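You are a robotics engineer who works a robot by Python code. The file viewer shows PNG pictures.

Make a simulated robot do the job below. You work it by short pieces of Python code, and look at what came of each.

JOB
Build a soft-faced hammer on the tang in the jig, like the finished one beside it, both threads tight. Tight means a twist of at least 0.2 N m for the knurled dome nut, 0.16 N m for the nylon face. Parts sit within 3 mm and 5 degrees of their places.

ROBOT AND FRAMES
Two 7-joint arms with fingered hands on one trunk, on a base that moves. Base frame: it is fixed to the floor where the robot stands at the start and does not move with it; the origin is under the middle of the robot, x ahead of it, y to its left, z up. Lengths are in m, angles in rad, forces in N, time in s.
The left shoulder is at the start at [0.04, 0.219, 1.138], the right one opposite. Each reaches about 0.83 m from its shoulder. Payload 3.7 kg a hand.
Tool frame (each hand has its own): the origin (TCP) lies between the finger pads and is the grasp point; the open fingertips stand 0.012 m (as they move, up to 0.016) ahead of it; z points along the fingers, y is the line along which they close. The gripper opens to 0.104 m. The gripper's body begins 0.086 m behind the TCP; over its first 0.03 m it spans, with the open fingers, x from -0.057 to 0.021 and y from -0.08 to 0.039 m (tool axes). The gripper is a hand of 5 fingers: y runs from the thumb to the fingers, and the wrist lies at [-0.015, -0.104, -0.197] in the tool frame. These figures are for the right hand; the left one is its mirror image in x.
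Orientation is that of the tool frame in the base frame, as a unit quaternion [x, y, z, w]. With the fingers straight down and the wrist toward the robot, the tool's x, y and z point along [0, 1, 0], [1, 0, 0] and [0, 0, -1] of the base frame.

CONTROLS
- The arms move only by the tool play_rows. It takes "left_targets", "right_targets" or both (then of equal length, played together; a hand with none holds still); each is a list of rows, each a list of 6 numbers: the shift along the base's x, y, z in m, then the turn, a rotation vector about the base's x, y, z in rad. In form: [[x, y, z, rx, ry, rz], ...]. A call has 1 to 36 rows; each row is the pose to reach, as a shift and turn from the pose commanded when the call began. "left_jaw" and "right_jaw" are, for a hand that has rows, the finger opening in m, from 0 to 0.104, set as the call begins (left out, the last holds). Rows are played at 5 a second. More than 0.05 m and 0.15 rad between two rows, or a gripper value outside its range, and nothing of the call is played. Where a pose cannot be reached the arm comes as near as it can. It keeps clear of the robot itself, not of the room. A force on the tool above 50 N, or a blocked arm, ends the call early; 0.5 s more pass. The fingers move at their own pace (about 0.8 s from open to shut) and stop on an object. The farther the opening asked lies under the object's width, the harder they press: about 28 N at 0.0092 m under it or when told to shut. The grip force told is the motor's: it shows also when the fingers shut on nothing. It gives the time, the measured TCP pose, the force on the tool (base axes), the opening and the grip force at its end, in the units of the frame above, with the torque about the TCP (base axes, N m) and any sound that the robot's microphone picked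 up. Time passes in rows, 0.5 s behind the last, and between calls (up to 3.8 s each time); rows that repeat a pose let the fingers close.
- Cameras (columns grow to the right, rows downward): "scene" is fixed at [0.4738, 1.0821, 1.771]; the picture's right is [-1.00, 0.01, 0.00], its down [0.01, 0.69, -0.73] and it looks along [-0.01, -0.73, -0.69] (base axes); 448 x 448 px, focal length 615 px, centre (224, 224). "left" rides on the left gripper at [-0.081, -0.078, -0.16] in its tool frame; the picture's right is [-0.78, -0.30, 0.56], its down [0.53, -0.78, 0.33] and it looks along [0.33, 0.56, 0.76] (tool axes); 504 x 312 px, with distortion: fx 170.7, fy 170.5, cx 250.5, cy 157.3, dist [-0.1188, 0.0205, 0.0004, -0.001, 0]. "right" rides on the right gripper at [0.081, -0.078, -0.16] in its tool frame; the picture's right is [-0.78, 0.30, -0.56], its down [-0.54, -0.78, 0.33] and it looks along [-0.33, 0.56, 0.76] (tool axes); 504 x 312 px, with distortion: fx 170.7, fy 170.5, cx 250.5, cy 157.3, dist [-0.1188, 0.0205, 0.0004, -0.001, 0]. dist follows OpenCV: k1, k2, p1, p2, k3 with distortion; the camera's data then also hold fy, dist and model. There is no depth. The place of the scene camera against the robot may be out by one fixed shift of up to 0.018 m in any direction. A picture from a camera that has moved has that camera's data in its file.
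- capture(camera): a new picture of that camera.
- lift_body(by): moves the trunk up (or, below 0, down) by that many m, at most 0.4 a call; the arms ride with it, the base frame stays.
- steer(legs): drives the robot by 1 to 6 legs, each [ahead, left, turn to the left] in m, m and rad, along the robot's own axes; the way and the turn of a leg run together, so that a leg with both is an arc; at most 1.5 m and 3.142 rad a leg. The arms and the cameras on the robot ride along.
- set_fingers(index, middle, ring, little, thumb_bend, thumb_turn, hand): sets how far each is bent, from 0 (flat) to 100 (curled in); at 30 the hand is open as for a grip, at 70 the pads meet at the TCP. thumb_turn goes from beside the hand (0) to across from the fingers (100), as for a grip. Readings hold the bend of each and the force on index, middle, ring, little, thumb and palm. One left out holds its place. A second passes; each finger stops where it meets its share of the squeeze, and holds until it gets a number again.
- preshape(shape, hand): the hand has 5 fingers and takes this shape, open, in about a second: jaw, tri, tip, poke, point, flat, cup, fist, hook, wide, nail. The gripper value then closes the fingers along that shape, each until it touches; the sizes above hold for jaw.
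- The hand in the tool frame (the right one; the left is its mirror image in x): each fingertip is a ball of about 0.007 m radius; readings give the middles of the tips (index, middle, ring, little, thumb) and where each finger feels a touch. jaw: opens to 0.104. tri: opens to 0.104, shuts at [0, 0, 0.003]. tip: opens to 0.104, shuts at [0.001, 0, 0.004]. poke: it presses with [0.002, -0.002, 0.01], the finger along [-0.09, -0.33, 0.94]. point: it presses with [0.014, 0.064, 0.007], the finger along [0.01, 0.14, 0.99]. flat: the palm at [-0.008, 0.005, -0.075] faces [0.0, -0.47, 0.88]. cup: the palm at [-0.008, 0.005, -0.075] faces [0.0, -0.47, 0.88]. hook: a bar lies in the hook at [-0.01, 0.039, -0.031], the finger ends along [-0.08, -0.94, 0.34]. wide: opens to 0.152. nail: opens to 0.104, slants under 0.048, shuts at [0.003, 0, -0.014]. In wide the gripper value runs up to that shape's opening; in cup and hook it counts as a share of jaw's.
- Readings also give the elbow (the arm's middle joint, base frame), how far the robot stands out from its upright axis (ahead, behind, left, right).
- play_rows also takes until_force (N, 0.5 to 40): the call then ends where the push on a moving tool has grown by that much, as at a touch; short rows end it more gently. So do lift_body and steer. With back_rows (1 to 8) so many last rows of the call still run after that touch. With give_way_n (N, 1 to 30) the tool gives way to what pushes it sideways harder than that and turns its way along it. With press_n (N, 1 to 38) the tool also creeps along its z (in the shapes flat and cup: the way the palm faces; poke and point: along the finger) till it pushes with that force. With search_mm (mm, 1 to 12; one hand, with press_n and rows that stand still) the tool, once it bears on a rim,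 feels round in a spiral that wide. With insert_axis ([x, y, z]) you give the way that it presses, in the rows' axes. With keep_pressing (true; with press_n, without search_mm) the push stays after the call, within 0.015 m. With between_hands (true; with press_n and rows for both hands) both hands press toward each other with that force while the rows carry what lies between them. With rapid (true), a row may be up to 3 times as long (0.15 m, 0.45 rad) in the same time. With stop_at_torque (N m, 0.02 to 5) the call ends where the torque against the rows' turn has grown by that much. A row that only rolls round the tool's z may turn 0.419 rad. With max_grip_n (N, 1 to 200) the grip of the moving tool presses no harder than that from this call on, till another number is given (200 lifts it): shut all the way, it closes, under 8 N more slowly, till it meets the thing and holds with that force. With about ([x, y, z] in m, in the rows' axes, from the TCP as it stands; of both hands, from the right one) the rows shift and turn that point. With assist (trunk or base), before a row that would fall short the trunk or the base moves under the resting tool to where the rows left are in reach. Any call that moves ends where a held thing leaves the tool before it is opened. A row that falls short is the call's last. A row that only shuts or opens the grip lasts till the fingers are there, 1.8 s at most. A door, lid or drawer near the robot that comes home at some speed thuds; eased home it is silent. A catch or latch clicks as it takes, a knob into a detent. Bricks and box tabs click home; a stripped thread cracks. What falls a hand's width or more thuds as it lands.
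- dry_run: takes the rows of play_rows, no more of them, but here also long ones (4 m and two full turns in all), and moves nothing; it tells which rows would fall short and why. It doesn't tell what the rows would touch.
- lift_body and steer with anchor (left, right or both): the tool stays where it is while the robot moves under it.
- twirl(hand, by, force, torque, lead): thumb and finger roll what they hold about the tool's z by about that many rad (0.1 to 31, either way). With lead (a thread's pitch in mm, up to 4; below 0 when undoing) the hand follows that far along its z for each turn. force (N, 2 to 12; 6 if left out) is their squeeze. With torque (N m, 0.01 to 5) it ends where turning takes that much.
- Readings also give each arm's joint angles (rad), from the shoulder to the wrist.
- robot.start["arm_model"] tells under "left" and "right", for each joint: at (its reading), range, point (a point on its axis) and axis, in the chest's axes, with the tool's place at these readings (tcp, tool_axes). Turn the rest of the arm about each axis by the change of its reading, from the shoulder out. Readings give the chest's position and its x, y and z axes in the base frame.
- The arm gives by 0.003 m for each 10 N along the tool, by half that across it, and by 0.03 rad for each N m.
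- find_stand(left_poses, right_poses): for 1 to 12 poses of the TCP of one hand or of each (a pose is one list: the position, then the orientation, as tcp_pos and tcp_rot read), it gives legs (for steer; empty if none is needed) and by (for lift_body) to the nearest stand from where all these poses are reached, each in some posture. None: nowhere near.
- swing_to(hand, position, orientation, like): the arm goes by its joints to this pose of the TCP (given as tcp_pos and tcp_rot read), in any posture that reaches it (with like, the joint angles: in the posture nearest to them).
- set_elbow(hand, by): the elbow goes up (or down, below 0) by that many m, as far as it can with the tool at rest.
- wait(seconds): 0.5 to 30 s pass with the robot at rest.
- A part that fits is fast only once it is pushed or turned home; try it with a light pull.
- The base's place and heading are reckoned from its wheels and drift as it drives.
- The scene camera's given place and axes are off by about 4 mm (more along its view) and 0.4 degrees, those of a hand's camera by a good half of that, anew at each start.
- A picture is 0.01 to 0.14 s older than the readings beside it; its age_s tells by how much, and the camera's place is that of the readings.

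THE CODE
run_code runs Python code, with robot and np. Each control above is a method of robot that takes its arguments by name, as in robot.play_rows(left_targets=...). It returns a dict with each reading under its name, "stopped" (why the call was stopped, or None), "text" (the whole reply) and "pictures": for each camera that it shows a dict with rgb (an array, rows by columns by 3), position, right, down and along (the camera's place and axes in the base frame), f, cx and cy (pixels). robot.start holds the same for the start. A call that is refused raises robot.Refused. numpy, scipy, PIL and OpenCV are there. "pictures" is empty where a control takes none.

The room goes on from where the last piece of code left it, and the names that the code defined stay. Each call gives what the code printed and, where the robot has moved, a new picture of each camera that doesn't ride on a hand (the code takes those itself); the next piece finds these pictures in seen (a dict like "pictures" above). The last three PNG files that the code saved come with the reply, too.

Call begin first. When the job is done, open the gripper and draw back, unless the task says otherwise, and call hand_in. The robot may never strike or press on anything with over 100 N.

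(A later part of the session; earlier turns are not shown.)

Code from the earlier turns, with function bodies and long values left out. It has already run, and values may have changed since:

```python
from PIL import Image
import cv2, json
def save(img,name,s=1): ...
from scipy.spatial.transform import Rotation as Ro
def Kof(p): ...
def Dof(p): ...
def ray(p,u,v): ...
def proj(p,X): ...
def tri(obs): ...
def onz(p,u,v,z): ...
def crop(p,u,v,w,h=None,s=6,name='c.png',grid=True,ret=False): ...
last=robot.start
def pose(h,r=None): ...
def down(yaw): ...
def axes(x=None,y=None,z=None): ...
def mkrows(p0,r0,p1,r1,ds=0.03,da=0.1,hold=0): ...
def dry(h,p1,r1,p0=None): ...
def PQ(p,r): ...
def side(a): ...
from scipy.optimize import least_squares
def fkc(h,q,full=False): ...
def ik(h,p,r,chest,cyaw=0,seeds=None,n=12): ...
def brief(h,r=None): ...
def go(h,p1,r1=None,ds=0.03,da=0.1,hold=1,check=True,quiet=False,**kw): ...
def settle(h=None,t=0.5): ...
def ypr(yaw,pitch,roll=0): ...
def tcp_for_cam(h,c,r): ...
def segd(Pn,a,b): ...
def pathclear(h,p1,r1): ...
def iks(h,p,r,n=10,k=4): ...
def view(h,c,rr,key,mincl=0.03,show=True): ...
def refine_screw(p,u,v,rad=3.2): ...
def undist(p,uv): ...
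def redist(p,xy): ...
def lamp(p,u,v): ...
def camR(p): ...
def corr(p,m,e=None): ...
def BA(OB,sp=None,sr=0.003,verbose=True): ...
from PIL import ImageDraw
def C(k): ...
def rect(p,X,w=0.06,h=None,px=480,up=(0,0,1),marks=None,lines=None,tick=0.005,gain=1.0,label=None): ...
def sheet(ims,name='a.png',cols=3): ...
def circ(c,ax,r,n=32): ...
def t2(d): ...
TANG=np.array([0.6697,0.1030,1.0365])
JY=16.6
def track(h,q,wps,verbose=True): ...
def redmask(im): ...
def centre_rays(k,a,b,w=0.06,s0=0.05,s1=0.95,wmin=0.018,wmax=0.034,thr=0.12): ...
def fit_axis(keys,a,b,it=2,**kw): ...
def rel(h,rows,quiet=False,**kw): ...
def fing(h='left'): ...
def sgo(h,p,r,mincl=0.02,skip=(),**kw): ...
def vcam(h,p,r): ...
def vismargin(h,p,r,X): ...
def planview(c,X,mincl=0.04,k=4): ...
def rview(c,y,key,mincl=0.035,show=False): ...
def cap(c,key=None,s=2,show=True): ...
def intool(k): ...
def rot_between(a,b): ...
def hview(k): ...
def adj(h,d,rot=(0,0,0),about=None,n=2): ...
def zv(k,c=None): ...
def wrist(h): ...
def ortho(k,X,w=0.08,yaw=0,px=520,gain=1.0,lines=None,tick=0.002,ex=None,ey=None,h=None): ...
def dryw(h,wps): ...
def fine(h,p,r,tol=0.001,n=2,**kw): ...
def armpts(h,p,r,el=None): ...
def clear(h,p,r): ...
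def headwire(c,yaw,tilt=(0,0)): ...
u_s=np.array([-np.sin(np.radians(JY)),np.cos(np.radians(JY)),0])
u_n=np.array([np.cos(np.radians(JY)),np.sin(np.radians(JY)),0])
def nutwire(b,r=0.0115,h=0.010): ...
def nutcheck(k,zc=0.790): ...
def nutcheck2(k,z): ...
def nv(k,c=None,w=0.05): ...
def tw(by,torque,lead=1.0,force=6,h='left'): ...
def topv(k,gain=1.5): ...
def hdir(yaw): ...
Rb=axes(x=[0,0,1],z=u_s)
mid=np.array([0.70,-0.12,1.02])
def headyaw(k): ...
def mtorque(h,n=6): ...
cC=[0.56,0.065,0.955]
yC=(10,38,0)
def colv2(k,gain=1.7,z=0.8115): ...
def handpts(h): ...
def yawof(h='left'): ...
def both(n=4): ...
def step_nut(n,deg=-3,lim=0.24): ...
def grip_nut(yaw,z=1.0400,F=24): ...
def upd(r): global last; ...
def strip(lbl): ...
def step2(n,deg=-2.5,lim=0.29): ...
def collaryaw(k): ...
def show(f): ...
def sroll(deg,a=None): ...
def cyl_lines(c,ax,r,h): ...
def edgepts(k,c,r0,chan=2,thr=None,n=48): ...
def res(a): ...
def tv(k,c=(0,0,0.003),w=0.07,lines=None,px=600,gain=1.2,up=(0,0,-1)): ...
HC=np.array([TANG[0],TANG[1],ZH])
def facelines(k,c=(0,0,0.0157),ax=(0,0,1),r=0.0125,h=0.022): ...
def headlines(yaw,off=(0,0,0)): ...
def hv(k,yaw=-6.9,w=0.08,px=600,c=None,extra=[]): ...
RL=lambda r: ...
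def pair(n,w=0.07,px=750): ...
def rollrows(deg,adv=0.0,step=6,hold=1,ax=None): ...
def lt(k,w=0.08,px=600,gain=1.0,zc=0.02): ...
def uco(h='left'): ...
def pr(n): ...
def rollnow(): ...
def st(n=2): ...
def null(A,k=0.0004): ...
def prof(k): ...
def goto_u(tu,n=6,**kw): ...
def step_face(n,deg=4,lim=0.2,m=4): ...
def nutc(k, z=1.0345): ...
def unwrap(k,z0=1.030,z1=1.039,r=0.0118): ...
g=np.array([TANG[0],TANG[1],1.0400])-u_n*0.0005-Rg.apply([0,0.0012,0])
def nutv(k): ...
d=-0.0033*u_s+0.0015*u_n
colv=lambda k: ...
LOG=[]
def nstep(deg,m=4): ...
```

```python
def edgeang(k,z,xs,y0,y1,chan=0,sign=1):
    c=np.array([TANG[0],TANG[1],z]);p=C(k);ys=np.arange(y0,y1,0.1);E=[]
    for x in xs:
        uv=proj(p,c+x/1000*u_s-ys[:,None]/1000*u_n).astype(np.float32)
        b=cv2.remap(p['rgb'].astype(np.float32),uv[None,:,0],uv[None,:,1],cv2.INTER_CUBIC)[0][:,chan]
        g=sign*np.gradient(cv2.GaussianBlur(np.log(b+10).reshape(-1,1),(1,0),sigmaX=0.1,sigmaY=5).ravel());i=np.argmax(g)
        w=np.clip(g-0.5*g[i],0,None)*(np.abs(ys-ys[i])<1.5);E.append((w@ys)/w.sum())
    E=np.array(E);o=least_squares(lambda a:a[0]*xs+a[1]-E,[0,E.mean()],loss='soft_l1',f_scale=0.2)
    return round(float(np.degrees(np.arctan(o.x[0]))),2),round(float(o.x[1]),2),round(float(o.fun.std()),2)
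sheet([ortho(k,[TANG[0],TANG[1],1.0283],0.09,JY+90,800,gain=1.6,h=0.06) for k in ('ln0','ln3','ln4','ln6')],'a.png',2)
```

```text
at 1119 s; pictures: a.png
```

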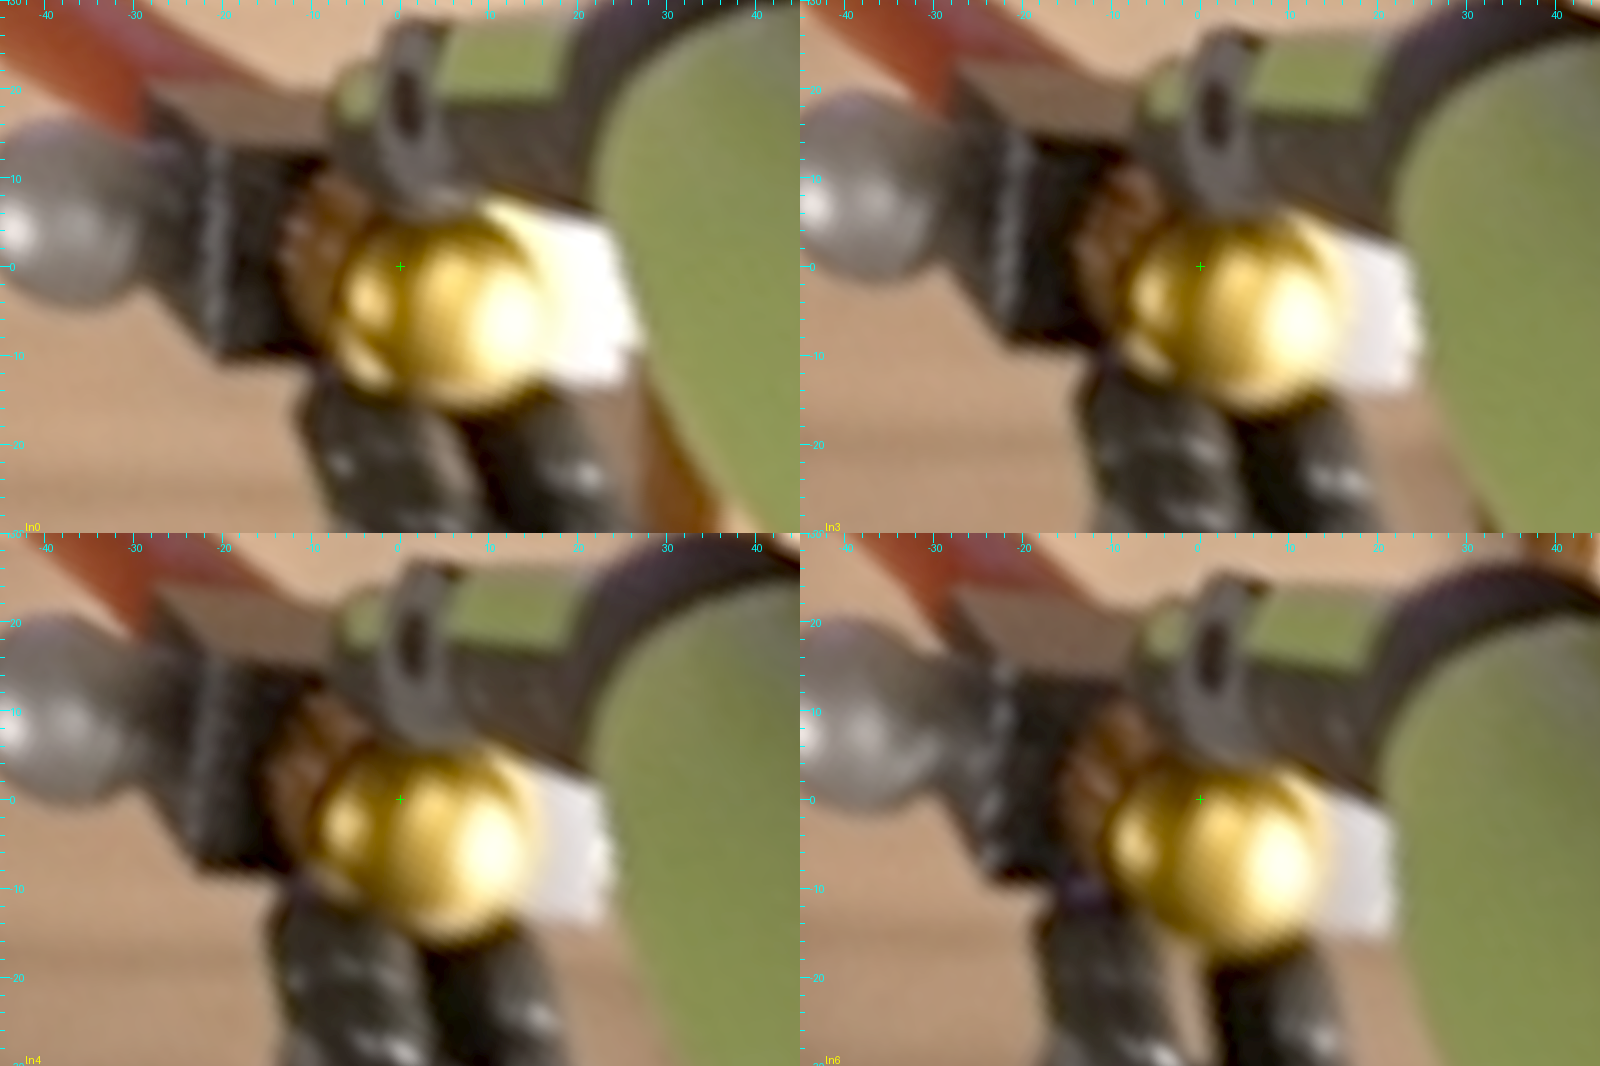

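```python
def samp(k,P):
    p=C(k);sh=P.shape[:-1];uv=proj(p,P.reshape(-1,3)).reshape(*sh,2).astype(np.float32)
    return cv2.remap(p['rgb'].astype(np.float32),uv[...,0],uv[...,1],cv2.INTER_CUBIC)
def cross(b,s,lo=None):
    m=(b.max()+b.min())/2 if lo is None else lo
    i=np.where((b[:-1]-m)*(b[1:]-m)<=0)[0][0];return s[i]+(s[i+1]-s[i])*(m-b[i])/(b[i+1]-b[i])
def colm(k):
    c=np.array([TANG[0],TANG[1],0.8115]);ex=-u_s;ey=u_n
    G=lambda X,Y:c+X[...,None]/1000*ex+Y[...,None]/1000*ey
    s=np.arange(-12.5,-9.5,0.05);X,Y=np.meshgrid(np.arange(-9.2,-7.5,0.2),s);b=samp(k,G(X,Y))[...,2].mean(1);yb=cross(b,s)
    s=np.arange(-12,-8.8,0.05);Y,X=np.meshgrid(np.arange(-10.4,-9.2,0.2),s);b=samp(k,G(X,Y))[...,2].mean(1)
    m=(b.max()+b[:10].mean())/2;xl=cross(b,s,m)
    s=np.arange(-16,-13.4,0.05);X,Y=np.meshgrid(np.arange(-8.5,-5,0.2),s);b=samp(k,G(X,Y))[...,0].mean(1);yr=cross(b,s)
    s=np.arange(-20,-10,0.05);Y,X=np.meshgrid(np.arange(-2,0,0.2),s);b=samp(k,G(X,Y))[...,2].mean(1);xh=cross(b,s)
    return np.round([yb,xl,yr,xh],2)
for i in range(len(LOG)):
    k='ln%d'%i
    a=edgeang(k,1.0283,np.arange(-20,-15,1.),-14,-5,0,-1);b=edgeang(k,1.0283,np.arange(17,21,1.),-18,-10,2,1)
    ya=np.tan(np.radians(a[0]))*-18+a[1];yb=np.tan(np.radians(b[0]))*18.5+b[1]
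    print(i,LOG[i][0],round(LOG[i][1],3),'head %.2f'%np.degrees(np.arctan((yb-ya)/36.5)),'collar(yb,xl,rim,handle)',colm('rn%d'%i))
print(colm('rc0'),colm('rc1'))
```

```text
0 24.1 0.002 head -4.44 collar(yb,xl,rim,handle) [-11.53  -9.85 -14.5  -13.58]
1 22.3 0.022 head -5.66 collar(yb,xl,rim,handle) [-11.21  -9.95 -14.43 -13.3 ]
2 20.4 0.068 head -7.08 collar(yb,xl,rim,handle) [-10.83 -10.03 -14.35 -13.09]
3 18.2 0.078 head -8.09 collar(yb,xl,rim,handle) [-10.82 -10.43 -14.35 -13.34]
4 16.3 0.098 head -8.68 collar(yb,xl,rim,handle) [-10.77 -10.6  -14.36 -13.42]
5 14.5 0.148 head -9.27 collar(yb,xl,rim,handle) [-10.72 -10.56 -14.36 -13.37]
6 12.5 0.178 head -9.29 collar(yb,xl,rim,handle) [-10.83 -10.53 -14.44 -13.36]
[-11.4   -9.89 -14.45 -13.5 ] [-11.56  -9.94 -14.58 -13.74]
at 1119 s; pictures: none, as the robot has not moved
```

```python
rel('left',[[0,0,0]]*3,jaw=0.002,max_grip_n=27,quiet=True)
for i in range(4):
    stop=nstep(-2,m=6)
    if LOG[-1][1]>0.225 or min(np.array(last['left_finger forces'])[[0,1]])<3: break
    t=[x for x in (last.get('left_touch') or []) if x is not None]
    if len(t)<3 or max(x[2] for x in t)>0.007: break
sheet([ortho(k,[TANG[0],TANG[1],1.0283],0.09,JY+90,800,gain=1.6,h=0.06) for k in ('ln6','ln%d'%(len(LOG)-1))],'a.png',2)
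```

```text
7 10.0 Tz -0.027 F [ 1.4 -2.   0.7] [0. 0. 0.] [] None
at 1125 s; pictures: scene, a.png
```

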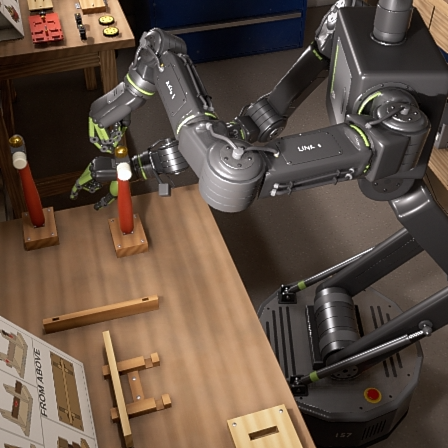

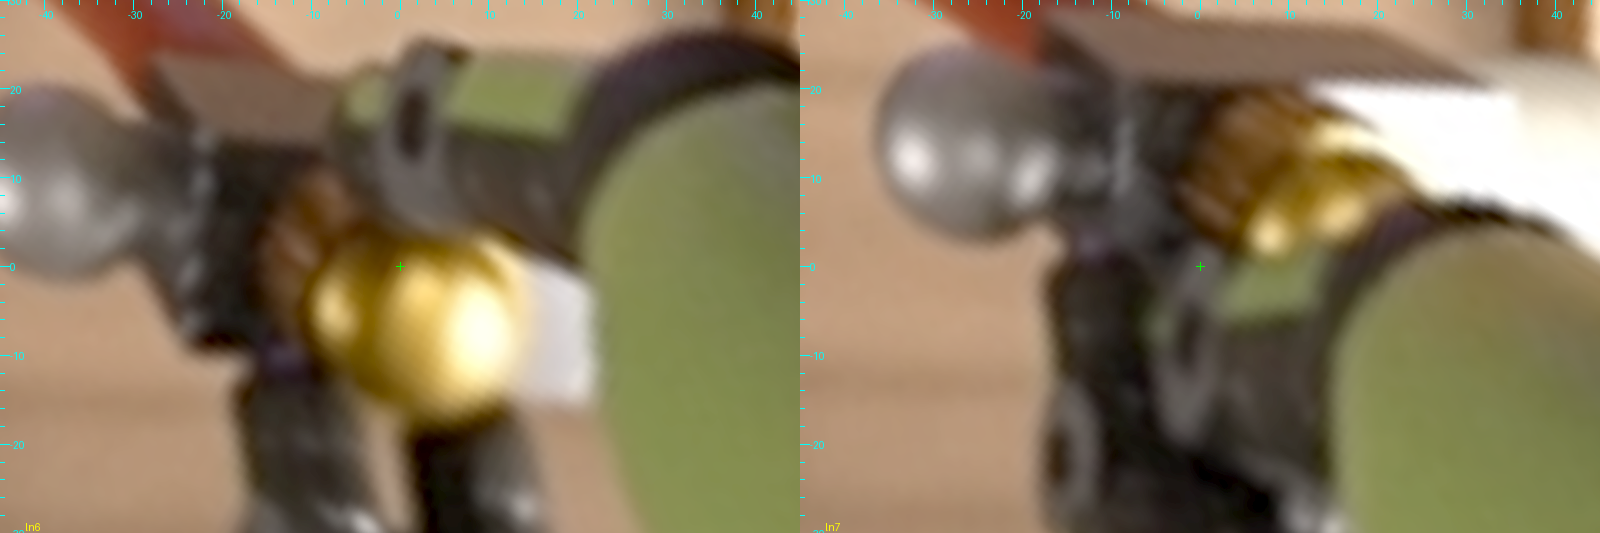

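```python
fing();print(last['text'][:300])
dv=np.array([0.57,-0.82,0.0])
for j in range(4):
    rel('left',[list(dv*0.001*i+np.array([0,0,0.00015*i])) for i in range(1,7)]+[list(dv*0.006+np.array([0,0,0.0009]))],quiet=True)
    A=both(2);print(pose('left')[0],A[:6].round(2),last['left_finger forces'])
    if np.linalg.norm(A[3:6])>5: break
cap('left','lq5',show=False);cap('right','rc3')
sheet([ortho('lq5',[TANG[0],TANG[1],1.0283],0.1,JY+90,800,gain=1.6,h=0.07),colv('rc3')],'a.png',2)
```

```text
bend [72.0, 70.0, 100.0, 100.0, 75.0, 100.0] forces [0.0, 0.0, 0.1, 0.0, 0.0, 0.0] gap 0.0002 grip 27.0
   tips [[-0.0058, 0.0016, 0.0019], [0.011, 0.0083, 0.0016], [0.0253, -0.0061, -0.0629], [0.0362, -0.0068, -0.0678], [0.0017, 0.0062, -0.0023]]
   touch None
clock: 1124.6
left_tcp_pos: [0.6697, 0.0989, 1.0402]
left_tcp_rot: [0.643, 0.766, 0.001, 0.0]
left_contact_force: [1.9, -4.1, -0.1]
left_mean force: [1.81, -2.31, -0.14]
left_ft_torque: [-0.06, 0.01, 0.01]
left_finger_gap: 0.0002
left_grip_force: 27.0
left_shape: tri
left_bend: [72.0, 70.0, 100.0, 1
[0.6686 0.1007 1.0383] [ 0.   -0.01 -0.01  0.5  -0.15 -0.23] [0.0, 0.0, 0.0, 0.1, 0.0, 0.1]
[0.6743 0.0959 1.0391] [-0.02 -0.    0.02  0.28  0.1   0.15] [0.0, 0.1, 0.0, 0.1, 0.1, 0.1]
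[0.6763 0.0905 1.0401] [-0.   -0.02  0.    0.11  0.16 -0.04] [0.1, 0.0, 0.0, 0.0, 0.0, 0.1]
[0.6788 0.0867 1.0418] [ 0.    0.01 -0.    0.26  0.02 -0.14] [0.1, 0.0, 0.0, 0.0, 0.0, 0.0]
at 1134 s; pictures: scene, rc3.png, a.png
```

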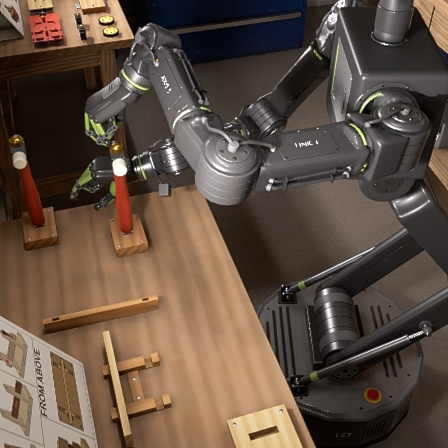

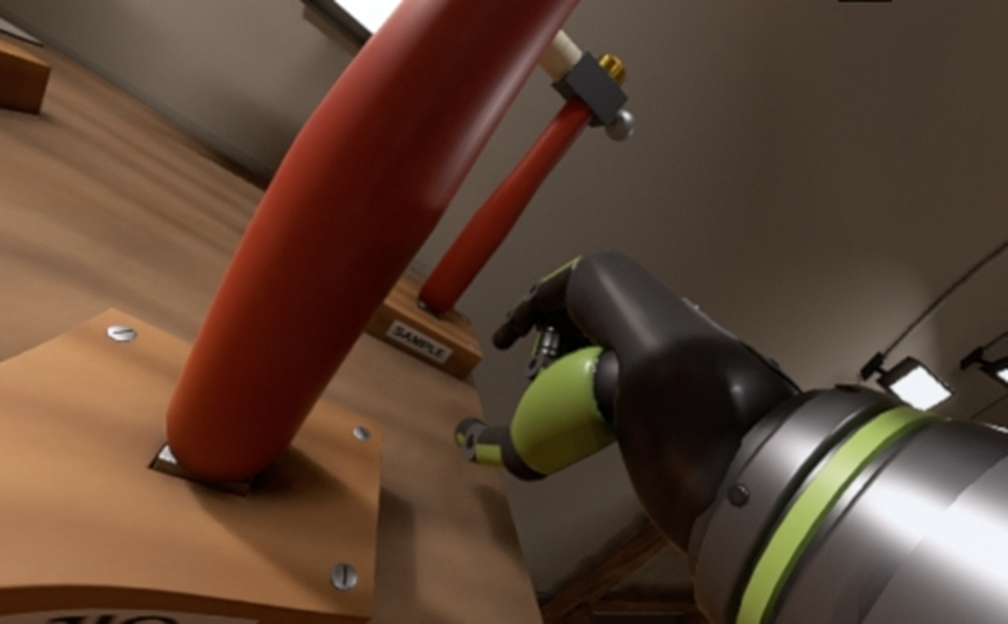

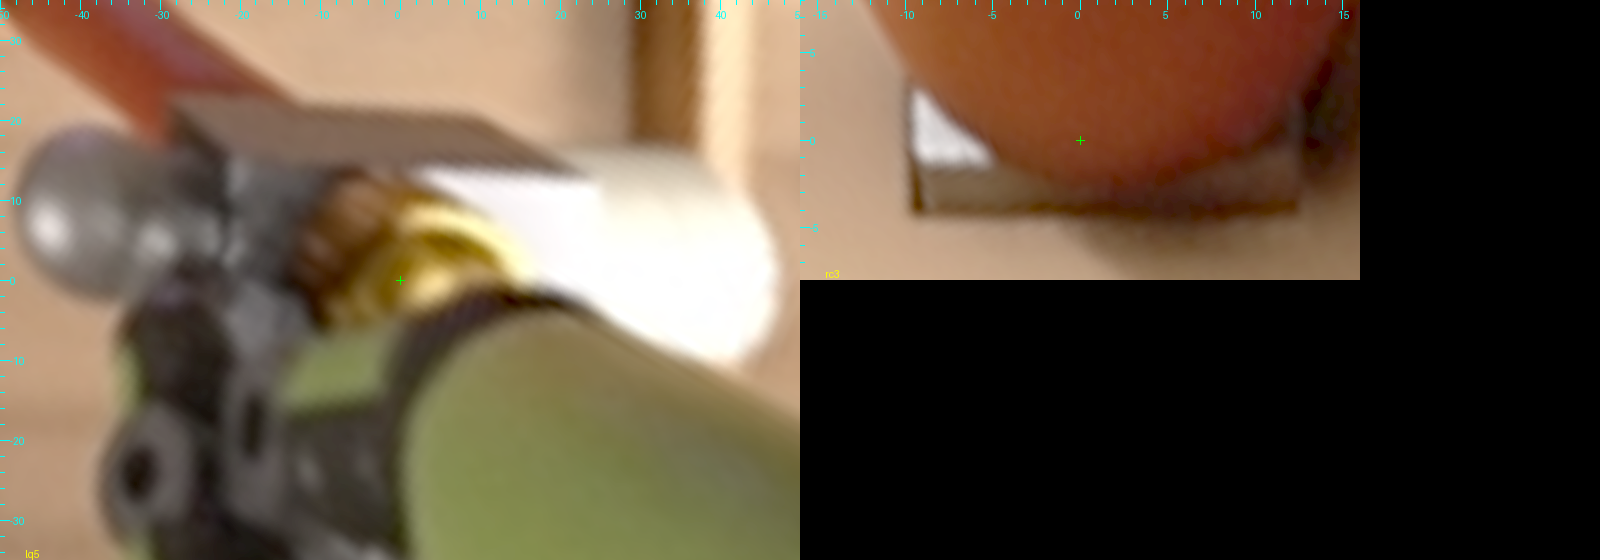

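```python
rel('left',[list(dv*0.001*i+np.array([0,0,0.006*i])) for i in range(1,9)],until_force=3)
rel('left',[[0,0,0]]*4,jaw=0.04,quiet=True)
sgo('left',[0.665,0.17,1.078],down(0),mincl=0.012)
settle();cap('left','lq6',show=False);print(headyaw('lq6'),colm('rc3'))
rview(cC,yC,'rq6',mincl=0.02)
rview([0.52,0.03,0.99],(10,55,0),'rq7',mincl=0.025)
rview([0.52,0.04,1.015],(15,65,0),'rq8',mincl=0.025)
ims=[]
for k in ('rq2','rq3','rq8'):
    th,im=unwrap(k)
    im=Image.fromarray((255*(im/255.)**0.6).astype(np.uint8)).resize((1360,140));d=ImageDraw.Draw(im)
    for t in range(120,290,10): d.line([((t-120)*8,0),((t-120)*8,8)],fill=(0,255,255));d.text(((t-120)*8,8),str(t),fill=(0,255,255))
    d.text((5,120),k,fill=(255,255,0));ims.append(im)
sheet(ims,'a.png',1);sheet([topv('lq6',1.3),nv('rq8',c=HC+0.005*u_s+[0,0,0.005],w=0.11)],'b.png')
```

```text
left t=1136.8 stop: None p [0.6835 0.0779 1.0897] F [0.6, -0.2, 0.0] T [0.0, -0.01, -0.04] gap 0.0 grip 26.9 q [ 1.74  0.4  -1.32  1.55  1.08 -1.7   1.22]
{'tang': 0.025, 'ref': 0.142, 'refhead': 0.142, 'jig': 0.254, 'head': 0.037, 'board': 0.261, 'bar': 0.289, 'jig2': 0.294, 'table': 0.287, 'other': 0.148}
left t=1140.1 stop: None p [0.6651 0.1719 1.0784] F [-0.3, -0.1, 0.4] T [-0.01, 0.03, 0.01] gap 0.0408 grip 0.1 q [ 1.69  0.72 -1.27  1.74  1.17 -1.57  0.96]
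    err mm [0.1 1.9 0.4] deg [ 0.08 -0.08  0.  ]
(-3.72, 12.85, 0.15) [-10.18  -9.17 -13.84 -12.19]
{'tang': 0.034, 'ref': 0.076, 'refhead': 0.133, 'jig': 0.04, 'head': 0.062, 'board': 0.347, 'bar': 0.202, 'jig2': 0.072, 'table': 0.034, 'other': 0.139}
{'tang': 0.071, 'ref': 0.113, 'refhead': 0.136, 'jig': 0.073, 'head': 0.051, 'board': 0.388, 'bar': 0.243, 'jig2': 0.132, 'table': 0.084, 'other': 0.139}
{'tang': 0.077, 'ref': 0.136, 'refhead': 0.134, 'jig': 0.147, 'head': 0.041, 'board': 0.421, 'bar': 0.291, 'jig2': 0.206, 'table': 0.155, 'other': 0.146}
rq2 [ 0.2 -0.4 -2. ] 12.2 203.9
rq3 [ 0.3 -0.6 -2. ] 12.5 203.5
rq8 [ 0.5 -1.1 -2. ] 12.2 203.7
at 1146 s; pictures: scene, a.png, b.png
```

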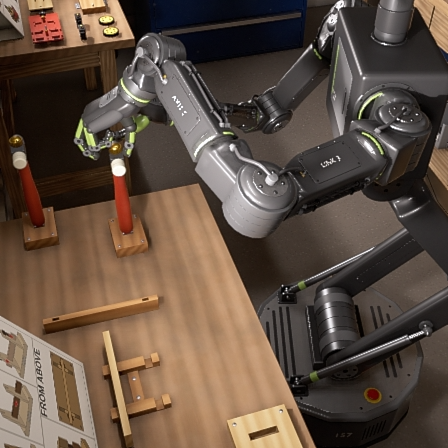

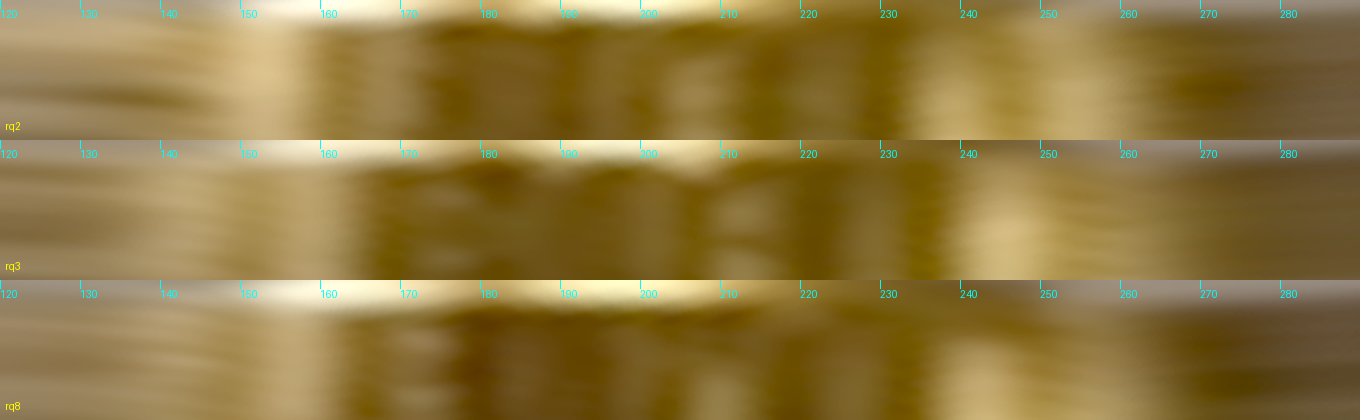

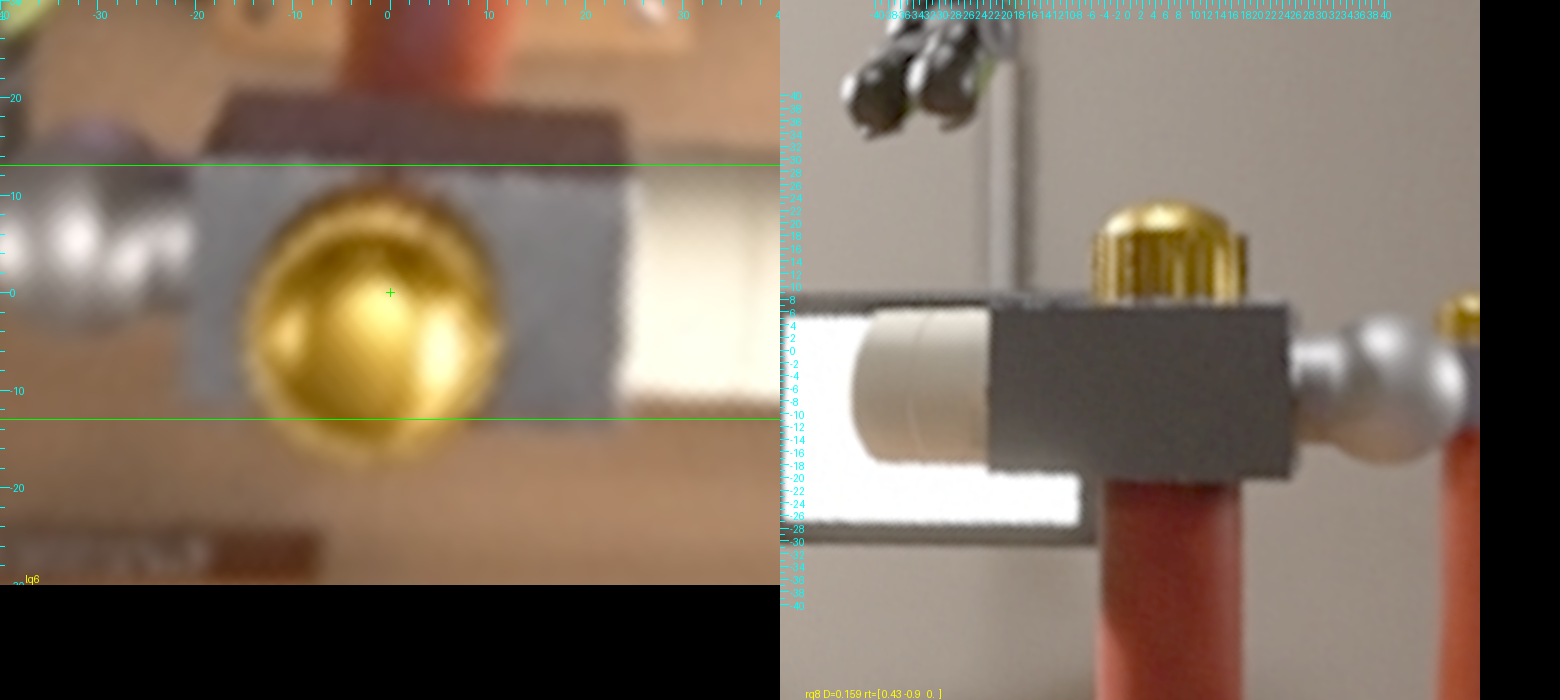

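```python
sheet([ortho(k,[TANG[0],TANG[1],0.8105],0.12,JY+90,800,gain=1.3) for k in ('lq6',)]+[ortho('rq6',[TANG[0],TANG[1],0.8105],0.12,JY+90,800,gain=1.5)],'a.png')
```

```text
at 1146 s; pictures: a.png
```

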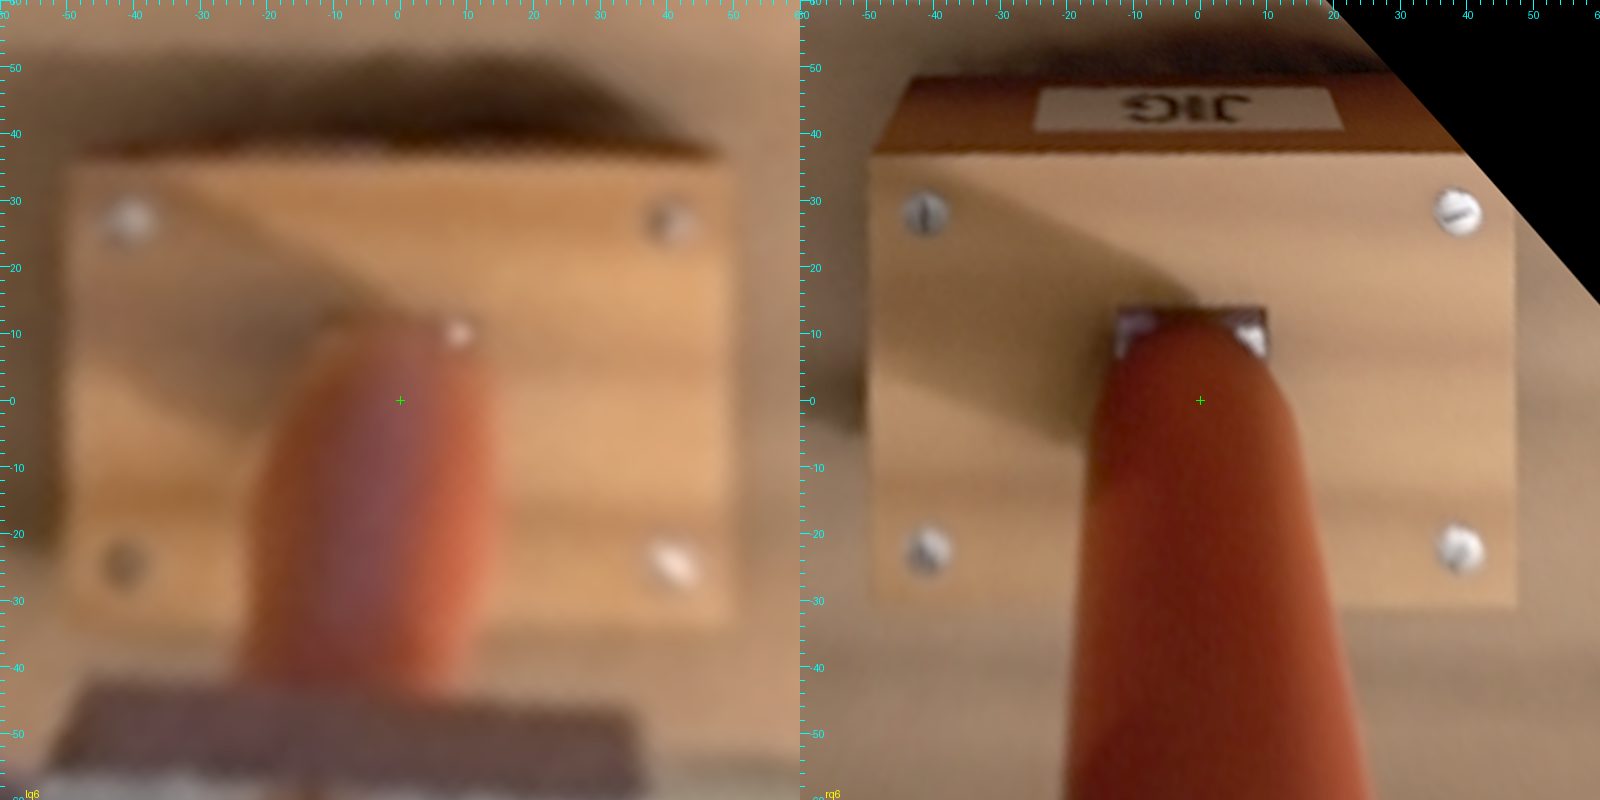

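```python
sgo('right',mid,ypr(50,75))
Rb4=Ro.from_euler('z',-4,degrees=True)*Rb;d4=hdir(-4);HP4=np.array([TANG[0],TANG[1],1.0125])-0.0155*d4
sgo('right',HP4-0.09*d4,Rb4,jaw=0.044)
go('right',HP4-0.05*d4,Rb4)
p=pose('right')[0];d=HP4-p;print(d)
rel('right',[list(d*i/8) for i in range(1,9)]+[list(d)],until_force=3)
settle('right');cap('right','rh20',show=False);cap('left','lq7',show=False)
sheet([hv('rh20',-4),topv('lq7',1.3)],'a.png');print(headyaw('lq7'))
```

```text
{'tang': 0.085, 'ref': 0.141, 'refhead': 0.138, 'jig': 0.186, 'head': 0.049, 'board': 0.43, 'bar': 0.311, 'jig2': 0.234, 'table': 0.136, 'other': 0.155}
right t=1148.2 stop: None p [ 0.6968 -0.1198  1.0188] F [0.2, 0.8, -0.8] T [0.0, -0.02, 0.01] gap 0.0439 grip 0.0 q [ 0.5   0.65 -0.5   1.62 -0.32  0.46  1.23]
    err mm [-3.2  0.2 -1.2] deg [-0.09 -0.14  0.08]
{'tang': 0.081, 'ref': 0.14, 'refhead': 0.131, 'jig': 0.167, 'head': 0.044, 'board': 0.424, 'bar': 0.359, 'jig2': 0.202, 'table': 0.137, 'other': 0.159}
right t=1152.0 stop: None p [0.6945 0.0004 1.0145] F [0.4, 0.4, 0.5] T [0.01, 0.03, 0.0] gap 0.0439 grip 0.0 q [ 1.24  0.66 -1.51  1.4   0.18  0.42  2.7 ]
    err mm [1.8 0.4 2. ] deg [ 0.11  0.53 -0.26]
right t=1153.2 stop: None p [0.6851 0.0398 1.0138] F [0.1, -0.5, -0.3] T [0.02, 0.01, -0.01] gap 0.0439 grip 0.0 q [ 1.22  0.59 -1.48  1.43  0.18  0.32  2.66]
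    err mm [1.1 0.7 1.3] deg [-0.  -0.  -0.2]
[-0.012   0.0481 -0.0013]
right t=1155.6 stop: None p [0.674  0.0874 1.0099] F [-0.1, 0.1, 0.5] T [0.06, -0.01, -0.01] gap 0.0439 grip 0.2 q [ 1.18  0.5  -1.45  1.45  0.19  0.22  2.61]
right t=1156.1 stop: None p [0.6739 0.0873 1.0101] F [0.2, -1.1, -0.5] T [0.03, -0.01, 0.01] gap 0.0439 grip 0.1 q [ 1.18  0.5  -1.45  1.45  0.19  0.22  2.61]
(-3.75, 13.81, 0.12)
at 1156 s; pictures: scene, a.png
```

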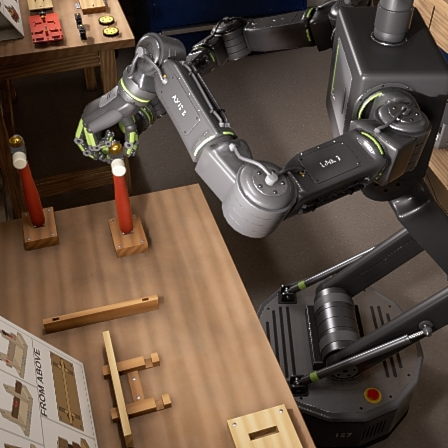

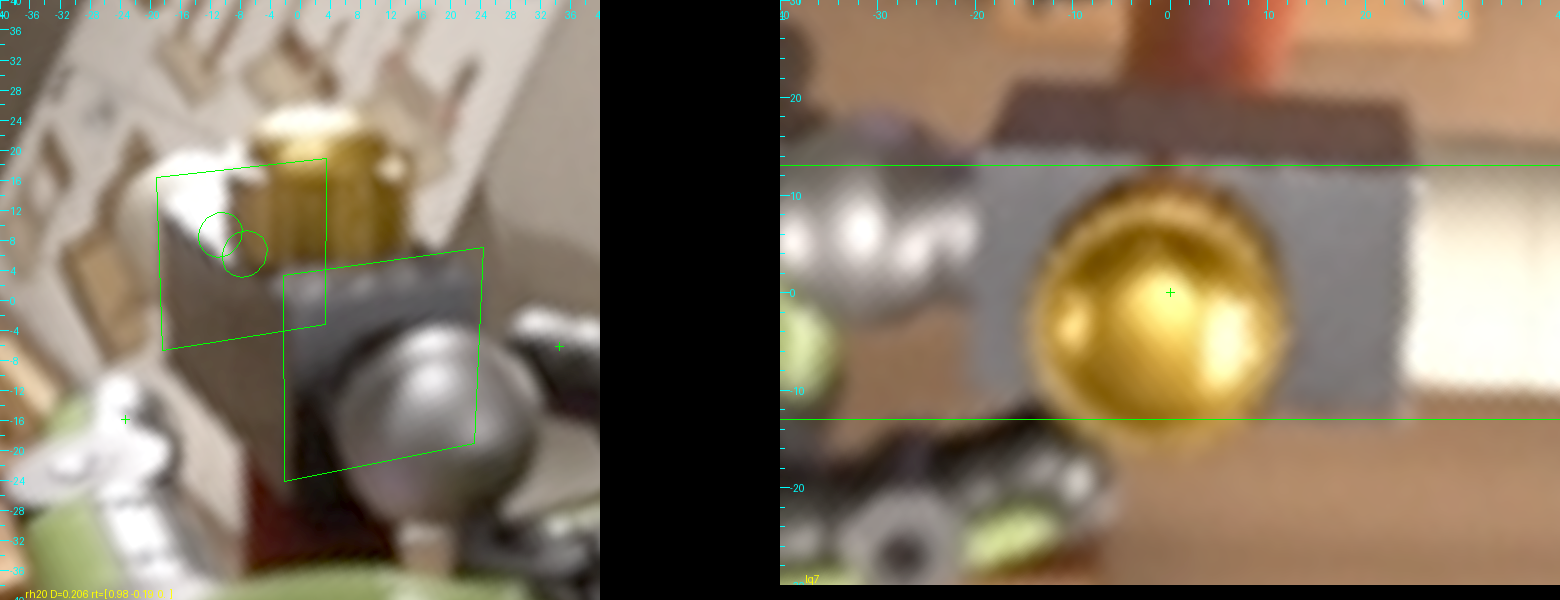

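```python
rel('right',[list(-0.0007*u_n+[0,0,0.0015])]*2,quiet=True)
rel('right',[[0,0,0]]*3,jaw=0.032,max_grip_n=17,quiet=True)
rel('right',[[0,0,0]]*4,jaw=0.012,max_grip_n=17,quiet=True);fing('right')
settle();cap('left','lq8',show=False);print(headyaw('lq8'),both(2).round(2))
Rg=down(22);g=np.array([TANG[0],TANG[1],1.0402])-Rg.apply([0,0.0012,0])
sgo('left',g+[0,0,0.04],Rg,mincl=0.0,skip=('tang',),jaw=0.04)
rel('left',[[0,0,-0.0045*i] for i in (1,2,3,4,5,6,6)],quiet=True,until_force=3);print(g-pose('left')[0],pathclear('left',g,Rg))
settle();cap('left','lq9',show=False);nutv('lq9').save('a.png')
```

```text
bend [62.0, 100.0, 100.0, 100.0, 61.0, 100.0] forces [13.7, 0.1, 0.0, 0.0, 13.4, 0.1] gap 0.0242 grip 17.1
   tips [[-0.0002, 0.0181, 0.003], [-0.0081, -0.0026, -0.0574], [-0.0244, -0.0072, -0.0638], [-0.0359, -0.0069, -0.0694], [0.0006, -0.0172, 0.0019]]
   touch [[-0.0005, 0.0142, 0.0029], None, None, None, [-0.0005, -0.0118, 0.002]]
(-3.76, 16.62, 0.13) [ 0.    0.    0.01  0.15  0.06 -0.2   0.01  0.02 -0.02  0.16  0.36  0.18]
{'tang': 0.021, 'ref': 0.156, 'refhead': 0.148, 'jig': 0.254, 'head': 0.036, 'board': 0.268, 'bar': 0.294, 'jig2': 0.294, 'table': 0.288, 'other': 0.048}
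left t=1162.5 stop: None p [0.6695 0.102  1.0806] F [-0.4, 0.1, 0.8] T [0.02, 0.03, 0.02] gap 0.0408 grip 0.1 q [ 1.73  0.43 -1.33  1.62  1.06 -1.82  1.42]
    err mm [ 0.9 -0.6  0.4] deg [-0.13  0.22 -0.24]
[ 0.0003  0.0003 -0.0128] {'tang': -0.007, 'ref': 0.146, 'refhead': 0.133, 'jig': 0.215, 'head': 0.002, 'board': 0.307, 'bar': 0.296, 'jig2': 0.26, 'table': 0.249, 'other': 0.01}
at 1166 s; pictures: scene, a.png
```

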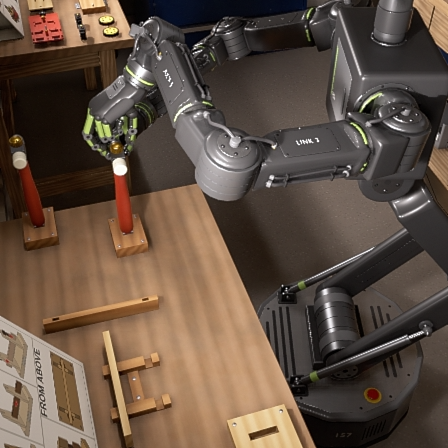

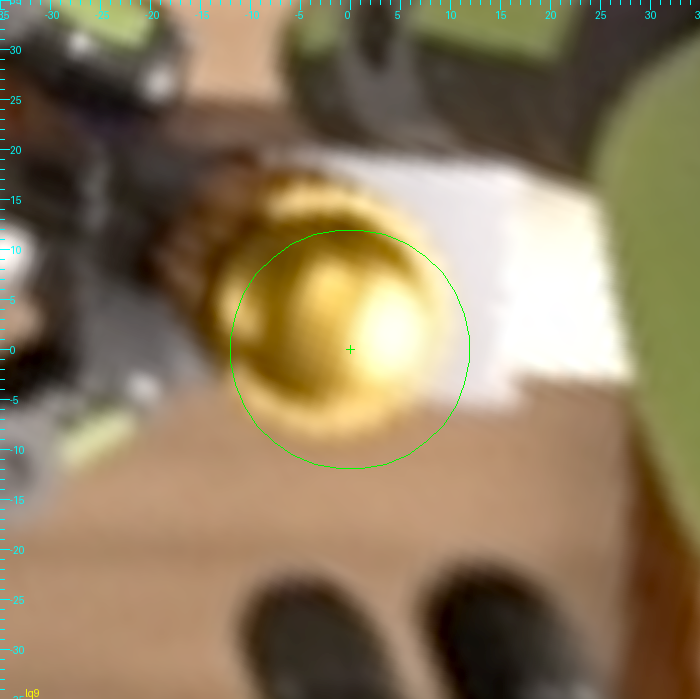

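```python
rel('right',[list(0.00125*u_n),list(0.0025*u_n),list(0.0025*u_n)],quiet=True)
d=-0.0027*u_s-0.0006*u_n
rel('left',[[d[0],d[1],-0.0032*i] for i in (0,1,2,3,4,4)],until_force=3);print(g-pose('left')[0])
settle();cap('left','lq10',show=False);cap('right','rh21',show=False)
sheet([nutv('lq10'),nv('rh21',c=TANG-[0,0,0.005],w=0.07)],'a.png');print(both(2).round(2));fing()
```

```text
left t=1167.8 stop: None p [0.6693 0.1006 1.0392] F [0.7, 0.3, -0.2] T [-0.02, 0.0, 0.02] gap 0.0408 grip 0.1 q [ 1.67  0.45 -1.39  1.66  1.02 -1.77  1.47]
[-0.0007  0.002   0.001 ]
[-0.   -0.02 -0.02 -0.1  -0.08  0.14 -0.01  0.01 -0.   -0.05  0.12  1.02]
bend [55.0, 55.0, 95.0, 96.0, 55.0, 100.0] forces [0.1, 0.0, 0.0, 0.1, 0.0, 0.0] gap 0.0408 grip 0.1
   tips [[-0.0092, 0.027, 0.004], [0.0087, 0.0272, 0.0039], [0.0255, -0.0068, -0.0548], [0.0363, -0.0083, -0.061], [-0.0008, -0.0288, 0.0026]]
   touch None
at 1169 s; pictures: scene, a.png
```

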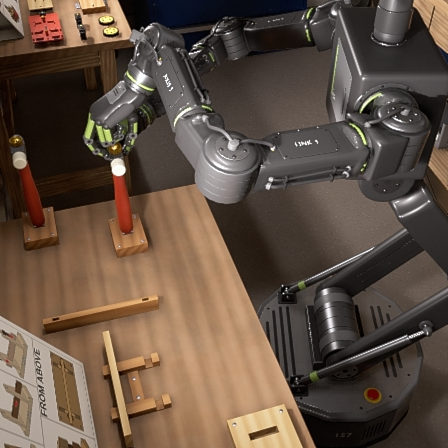

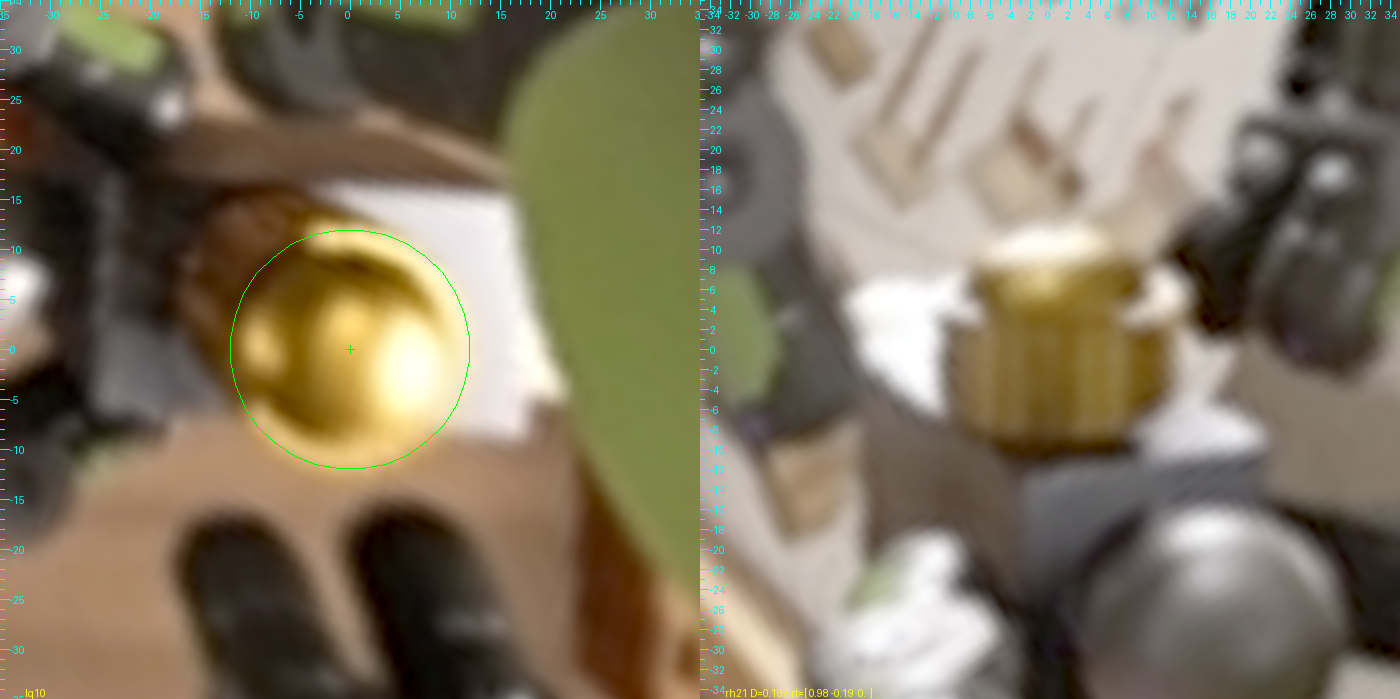

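```python
rel('left',[list(0.0005*u_s+[0,0,0.0008])]*2,quiet=True)
rel('left',[[0,0,0]]*3,jaw=0.030,max_grip_n=8,quiet=True)
rel('left',[[0,0,0]]*5,jaw=0.016,max_grip_n=8,quiet=True);fing();print(both(2).round(2))
rel('left',[[0,0,0]]*4,jaw=0.010,max_grip_n=15,quiet=True)
rel('left',[[0,0,0]]*6,jaw=0.005,max_grip_n=23,quiet=True);fing()
LOG=[]
def nstep(deg,m=4):
    a=np.radians(deg)
    r=rel('left',[[0,0,0,0,0,a/2],[0,0,0,0,0,a],[0,0,0,0,0,a]],quiet=True) if deg else last
    A=both(m);t=[x for x in (last.get('left_touch') or []) if x is not None];i=len(LOG)
    cap('left','lm%d'%i,show=False);cap('right','rm%d'%i,show=False);LOG.append((yawof(),A[2]));ff=np.array(last['left_finger forces'])[[0,1,4]]
    print(i,yawof(),'z %.4f'%pose('left')[0][2],'Tz %.3f'%A[2],'F',A[3:6].round(1),'RTz %.3f'%A[8],A[9:].round(1),ff,(np.array(t)*1000).round(0).tolist(),r['stopped'])
    return A[2]>0.22 or r['stopped'] or len(t)<3 or max(x[2] for x in t)>0.007 or ff.min()<5
nstep(0)
for i in range(5):
    if nstep(-2): break
sheet([nutv('lm%d'%(len(LOG)-1)),nv('rm%d'%(len(LOG)-1),c=TANG-[0,0,0.005],w=0.07)],'a.png')
```

```text
bend [62.0, 61.0, 100.0, 100.0, 62.0, 100.0] forces [1.6, 3.1, 0.0, 0.0, 3.5, 0.1] gap 0.0204 grip 5.6
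   tips [[-0.009, 0.0171, 0.0045], [0.0091, 0.0181, 0.0047], [0.0256, -0.0078, -0.0632], [0.0356, -0.0067, -0.0678], [0.0007, -0.0161, 0.0024]]
   touch [[-0.0064, 0.0124, 0.004], [0.0063, 0.0136, 0.0044], None, None, [-0.0006, -0.01, 0.0021]]
[-0.   -0.   -0.01  1.36  0.72 -0.04  0.02  0.01  0.02 -1.15 -0.63  0.73]
bend [64.0, 62.0, 100.0, 100.0, 64.0, 100.0] forces [10.1, 13.8, 0.0, 0.0, 20.9, 0.1] gap 0.0172 grip 22.8
   tips [[-0.0095, 0.0153, 0.0026], [0.0074, 0.017, 0.0036], [0.025, -0.0044, -0.0668], [0.0373, -0.0061, -0.0711], [-0.0014, -0.0138, 0.0037]]
   touch [[-0.0066, 0.0116, 0.0025], [0.0061, 0.0143, 0.0041], None, None, [-0.001, -0.0103, 0.0025]]
0 21.9 z 1.0402 Tz -0.002 F [ 0.4  1.1 -0.1] RTz 0.015 [-0.8 -1.2  1.4] [ 9.3 11.5 20.7] [[-7.0, 12.0, 4.0], [8.0, 13.0, 4.0], [-1.0, -9.0, 2.0]] None
1 20.0 z 1.0390 Tz -0.010 F [-0.3 -0.8 -0.1] RTz 0.010 [-0.   0.9  1.4] [10.2 11.5 20.9] [[-6.0, 12.0, 3.0], [8.0, 13.0, 4.0], [-1.0, -10.0, 3.0]] None
2 17.8 z 1.0394 Tz 0.088 F [0.7 0.1 0. ] RTz -0.028 [-1.3 -0.   1.6] [10.5 15.4 21.4] [[-5.0, 12.0, 4.0], [6.0, 13.0, 5.0], [-2.0, -10.0, 3.0]] None
3 16.1 z 1.0394 Tz 0.112 F [ 0.7  0.5 -0.2] RTz -0.060 [-1.3 -0.3  0.1] [10.4 15.5 21.5] [[-6.0, 11.0, 4.0], [6.0, 13.0, 4.0], [-0.0, -10.0, 2.0]] None
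4 14.3 z 1.0393 Tz 0.148 F [2.4 1.7 0.1] RTz -0.080 [-2.7 -1.2 -0. ] [10.1 16.5 20.5] [[-6.0, 12.0, 2.0], [6.0, 13.0, 4.0], [0.0, -10.0, 4.0]] None
5 12.2 z 1.0394 Tz 0.203 F [2.1 1.8 0.1] RTz -0.060 [-2.4 -1.5 -0.1] [ 9.2 16.9 20.4] [[-7.0, 12.0, 4.0], [6.0, 12.0, 4.0], [-2.0, -10.0, 3.0]] None
at 1193 s; pictures: scene, a.png
```

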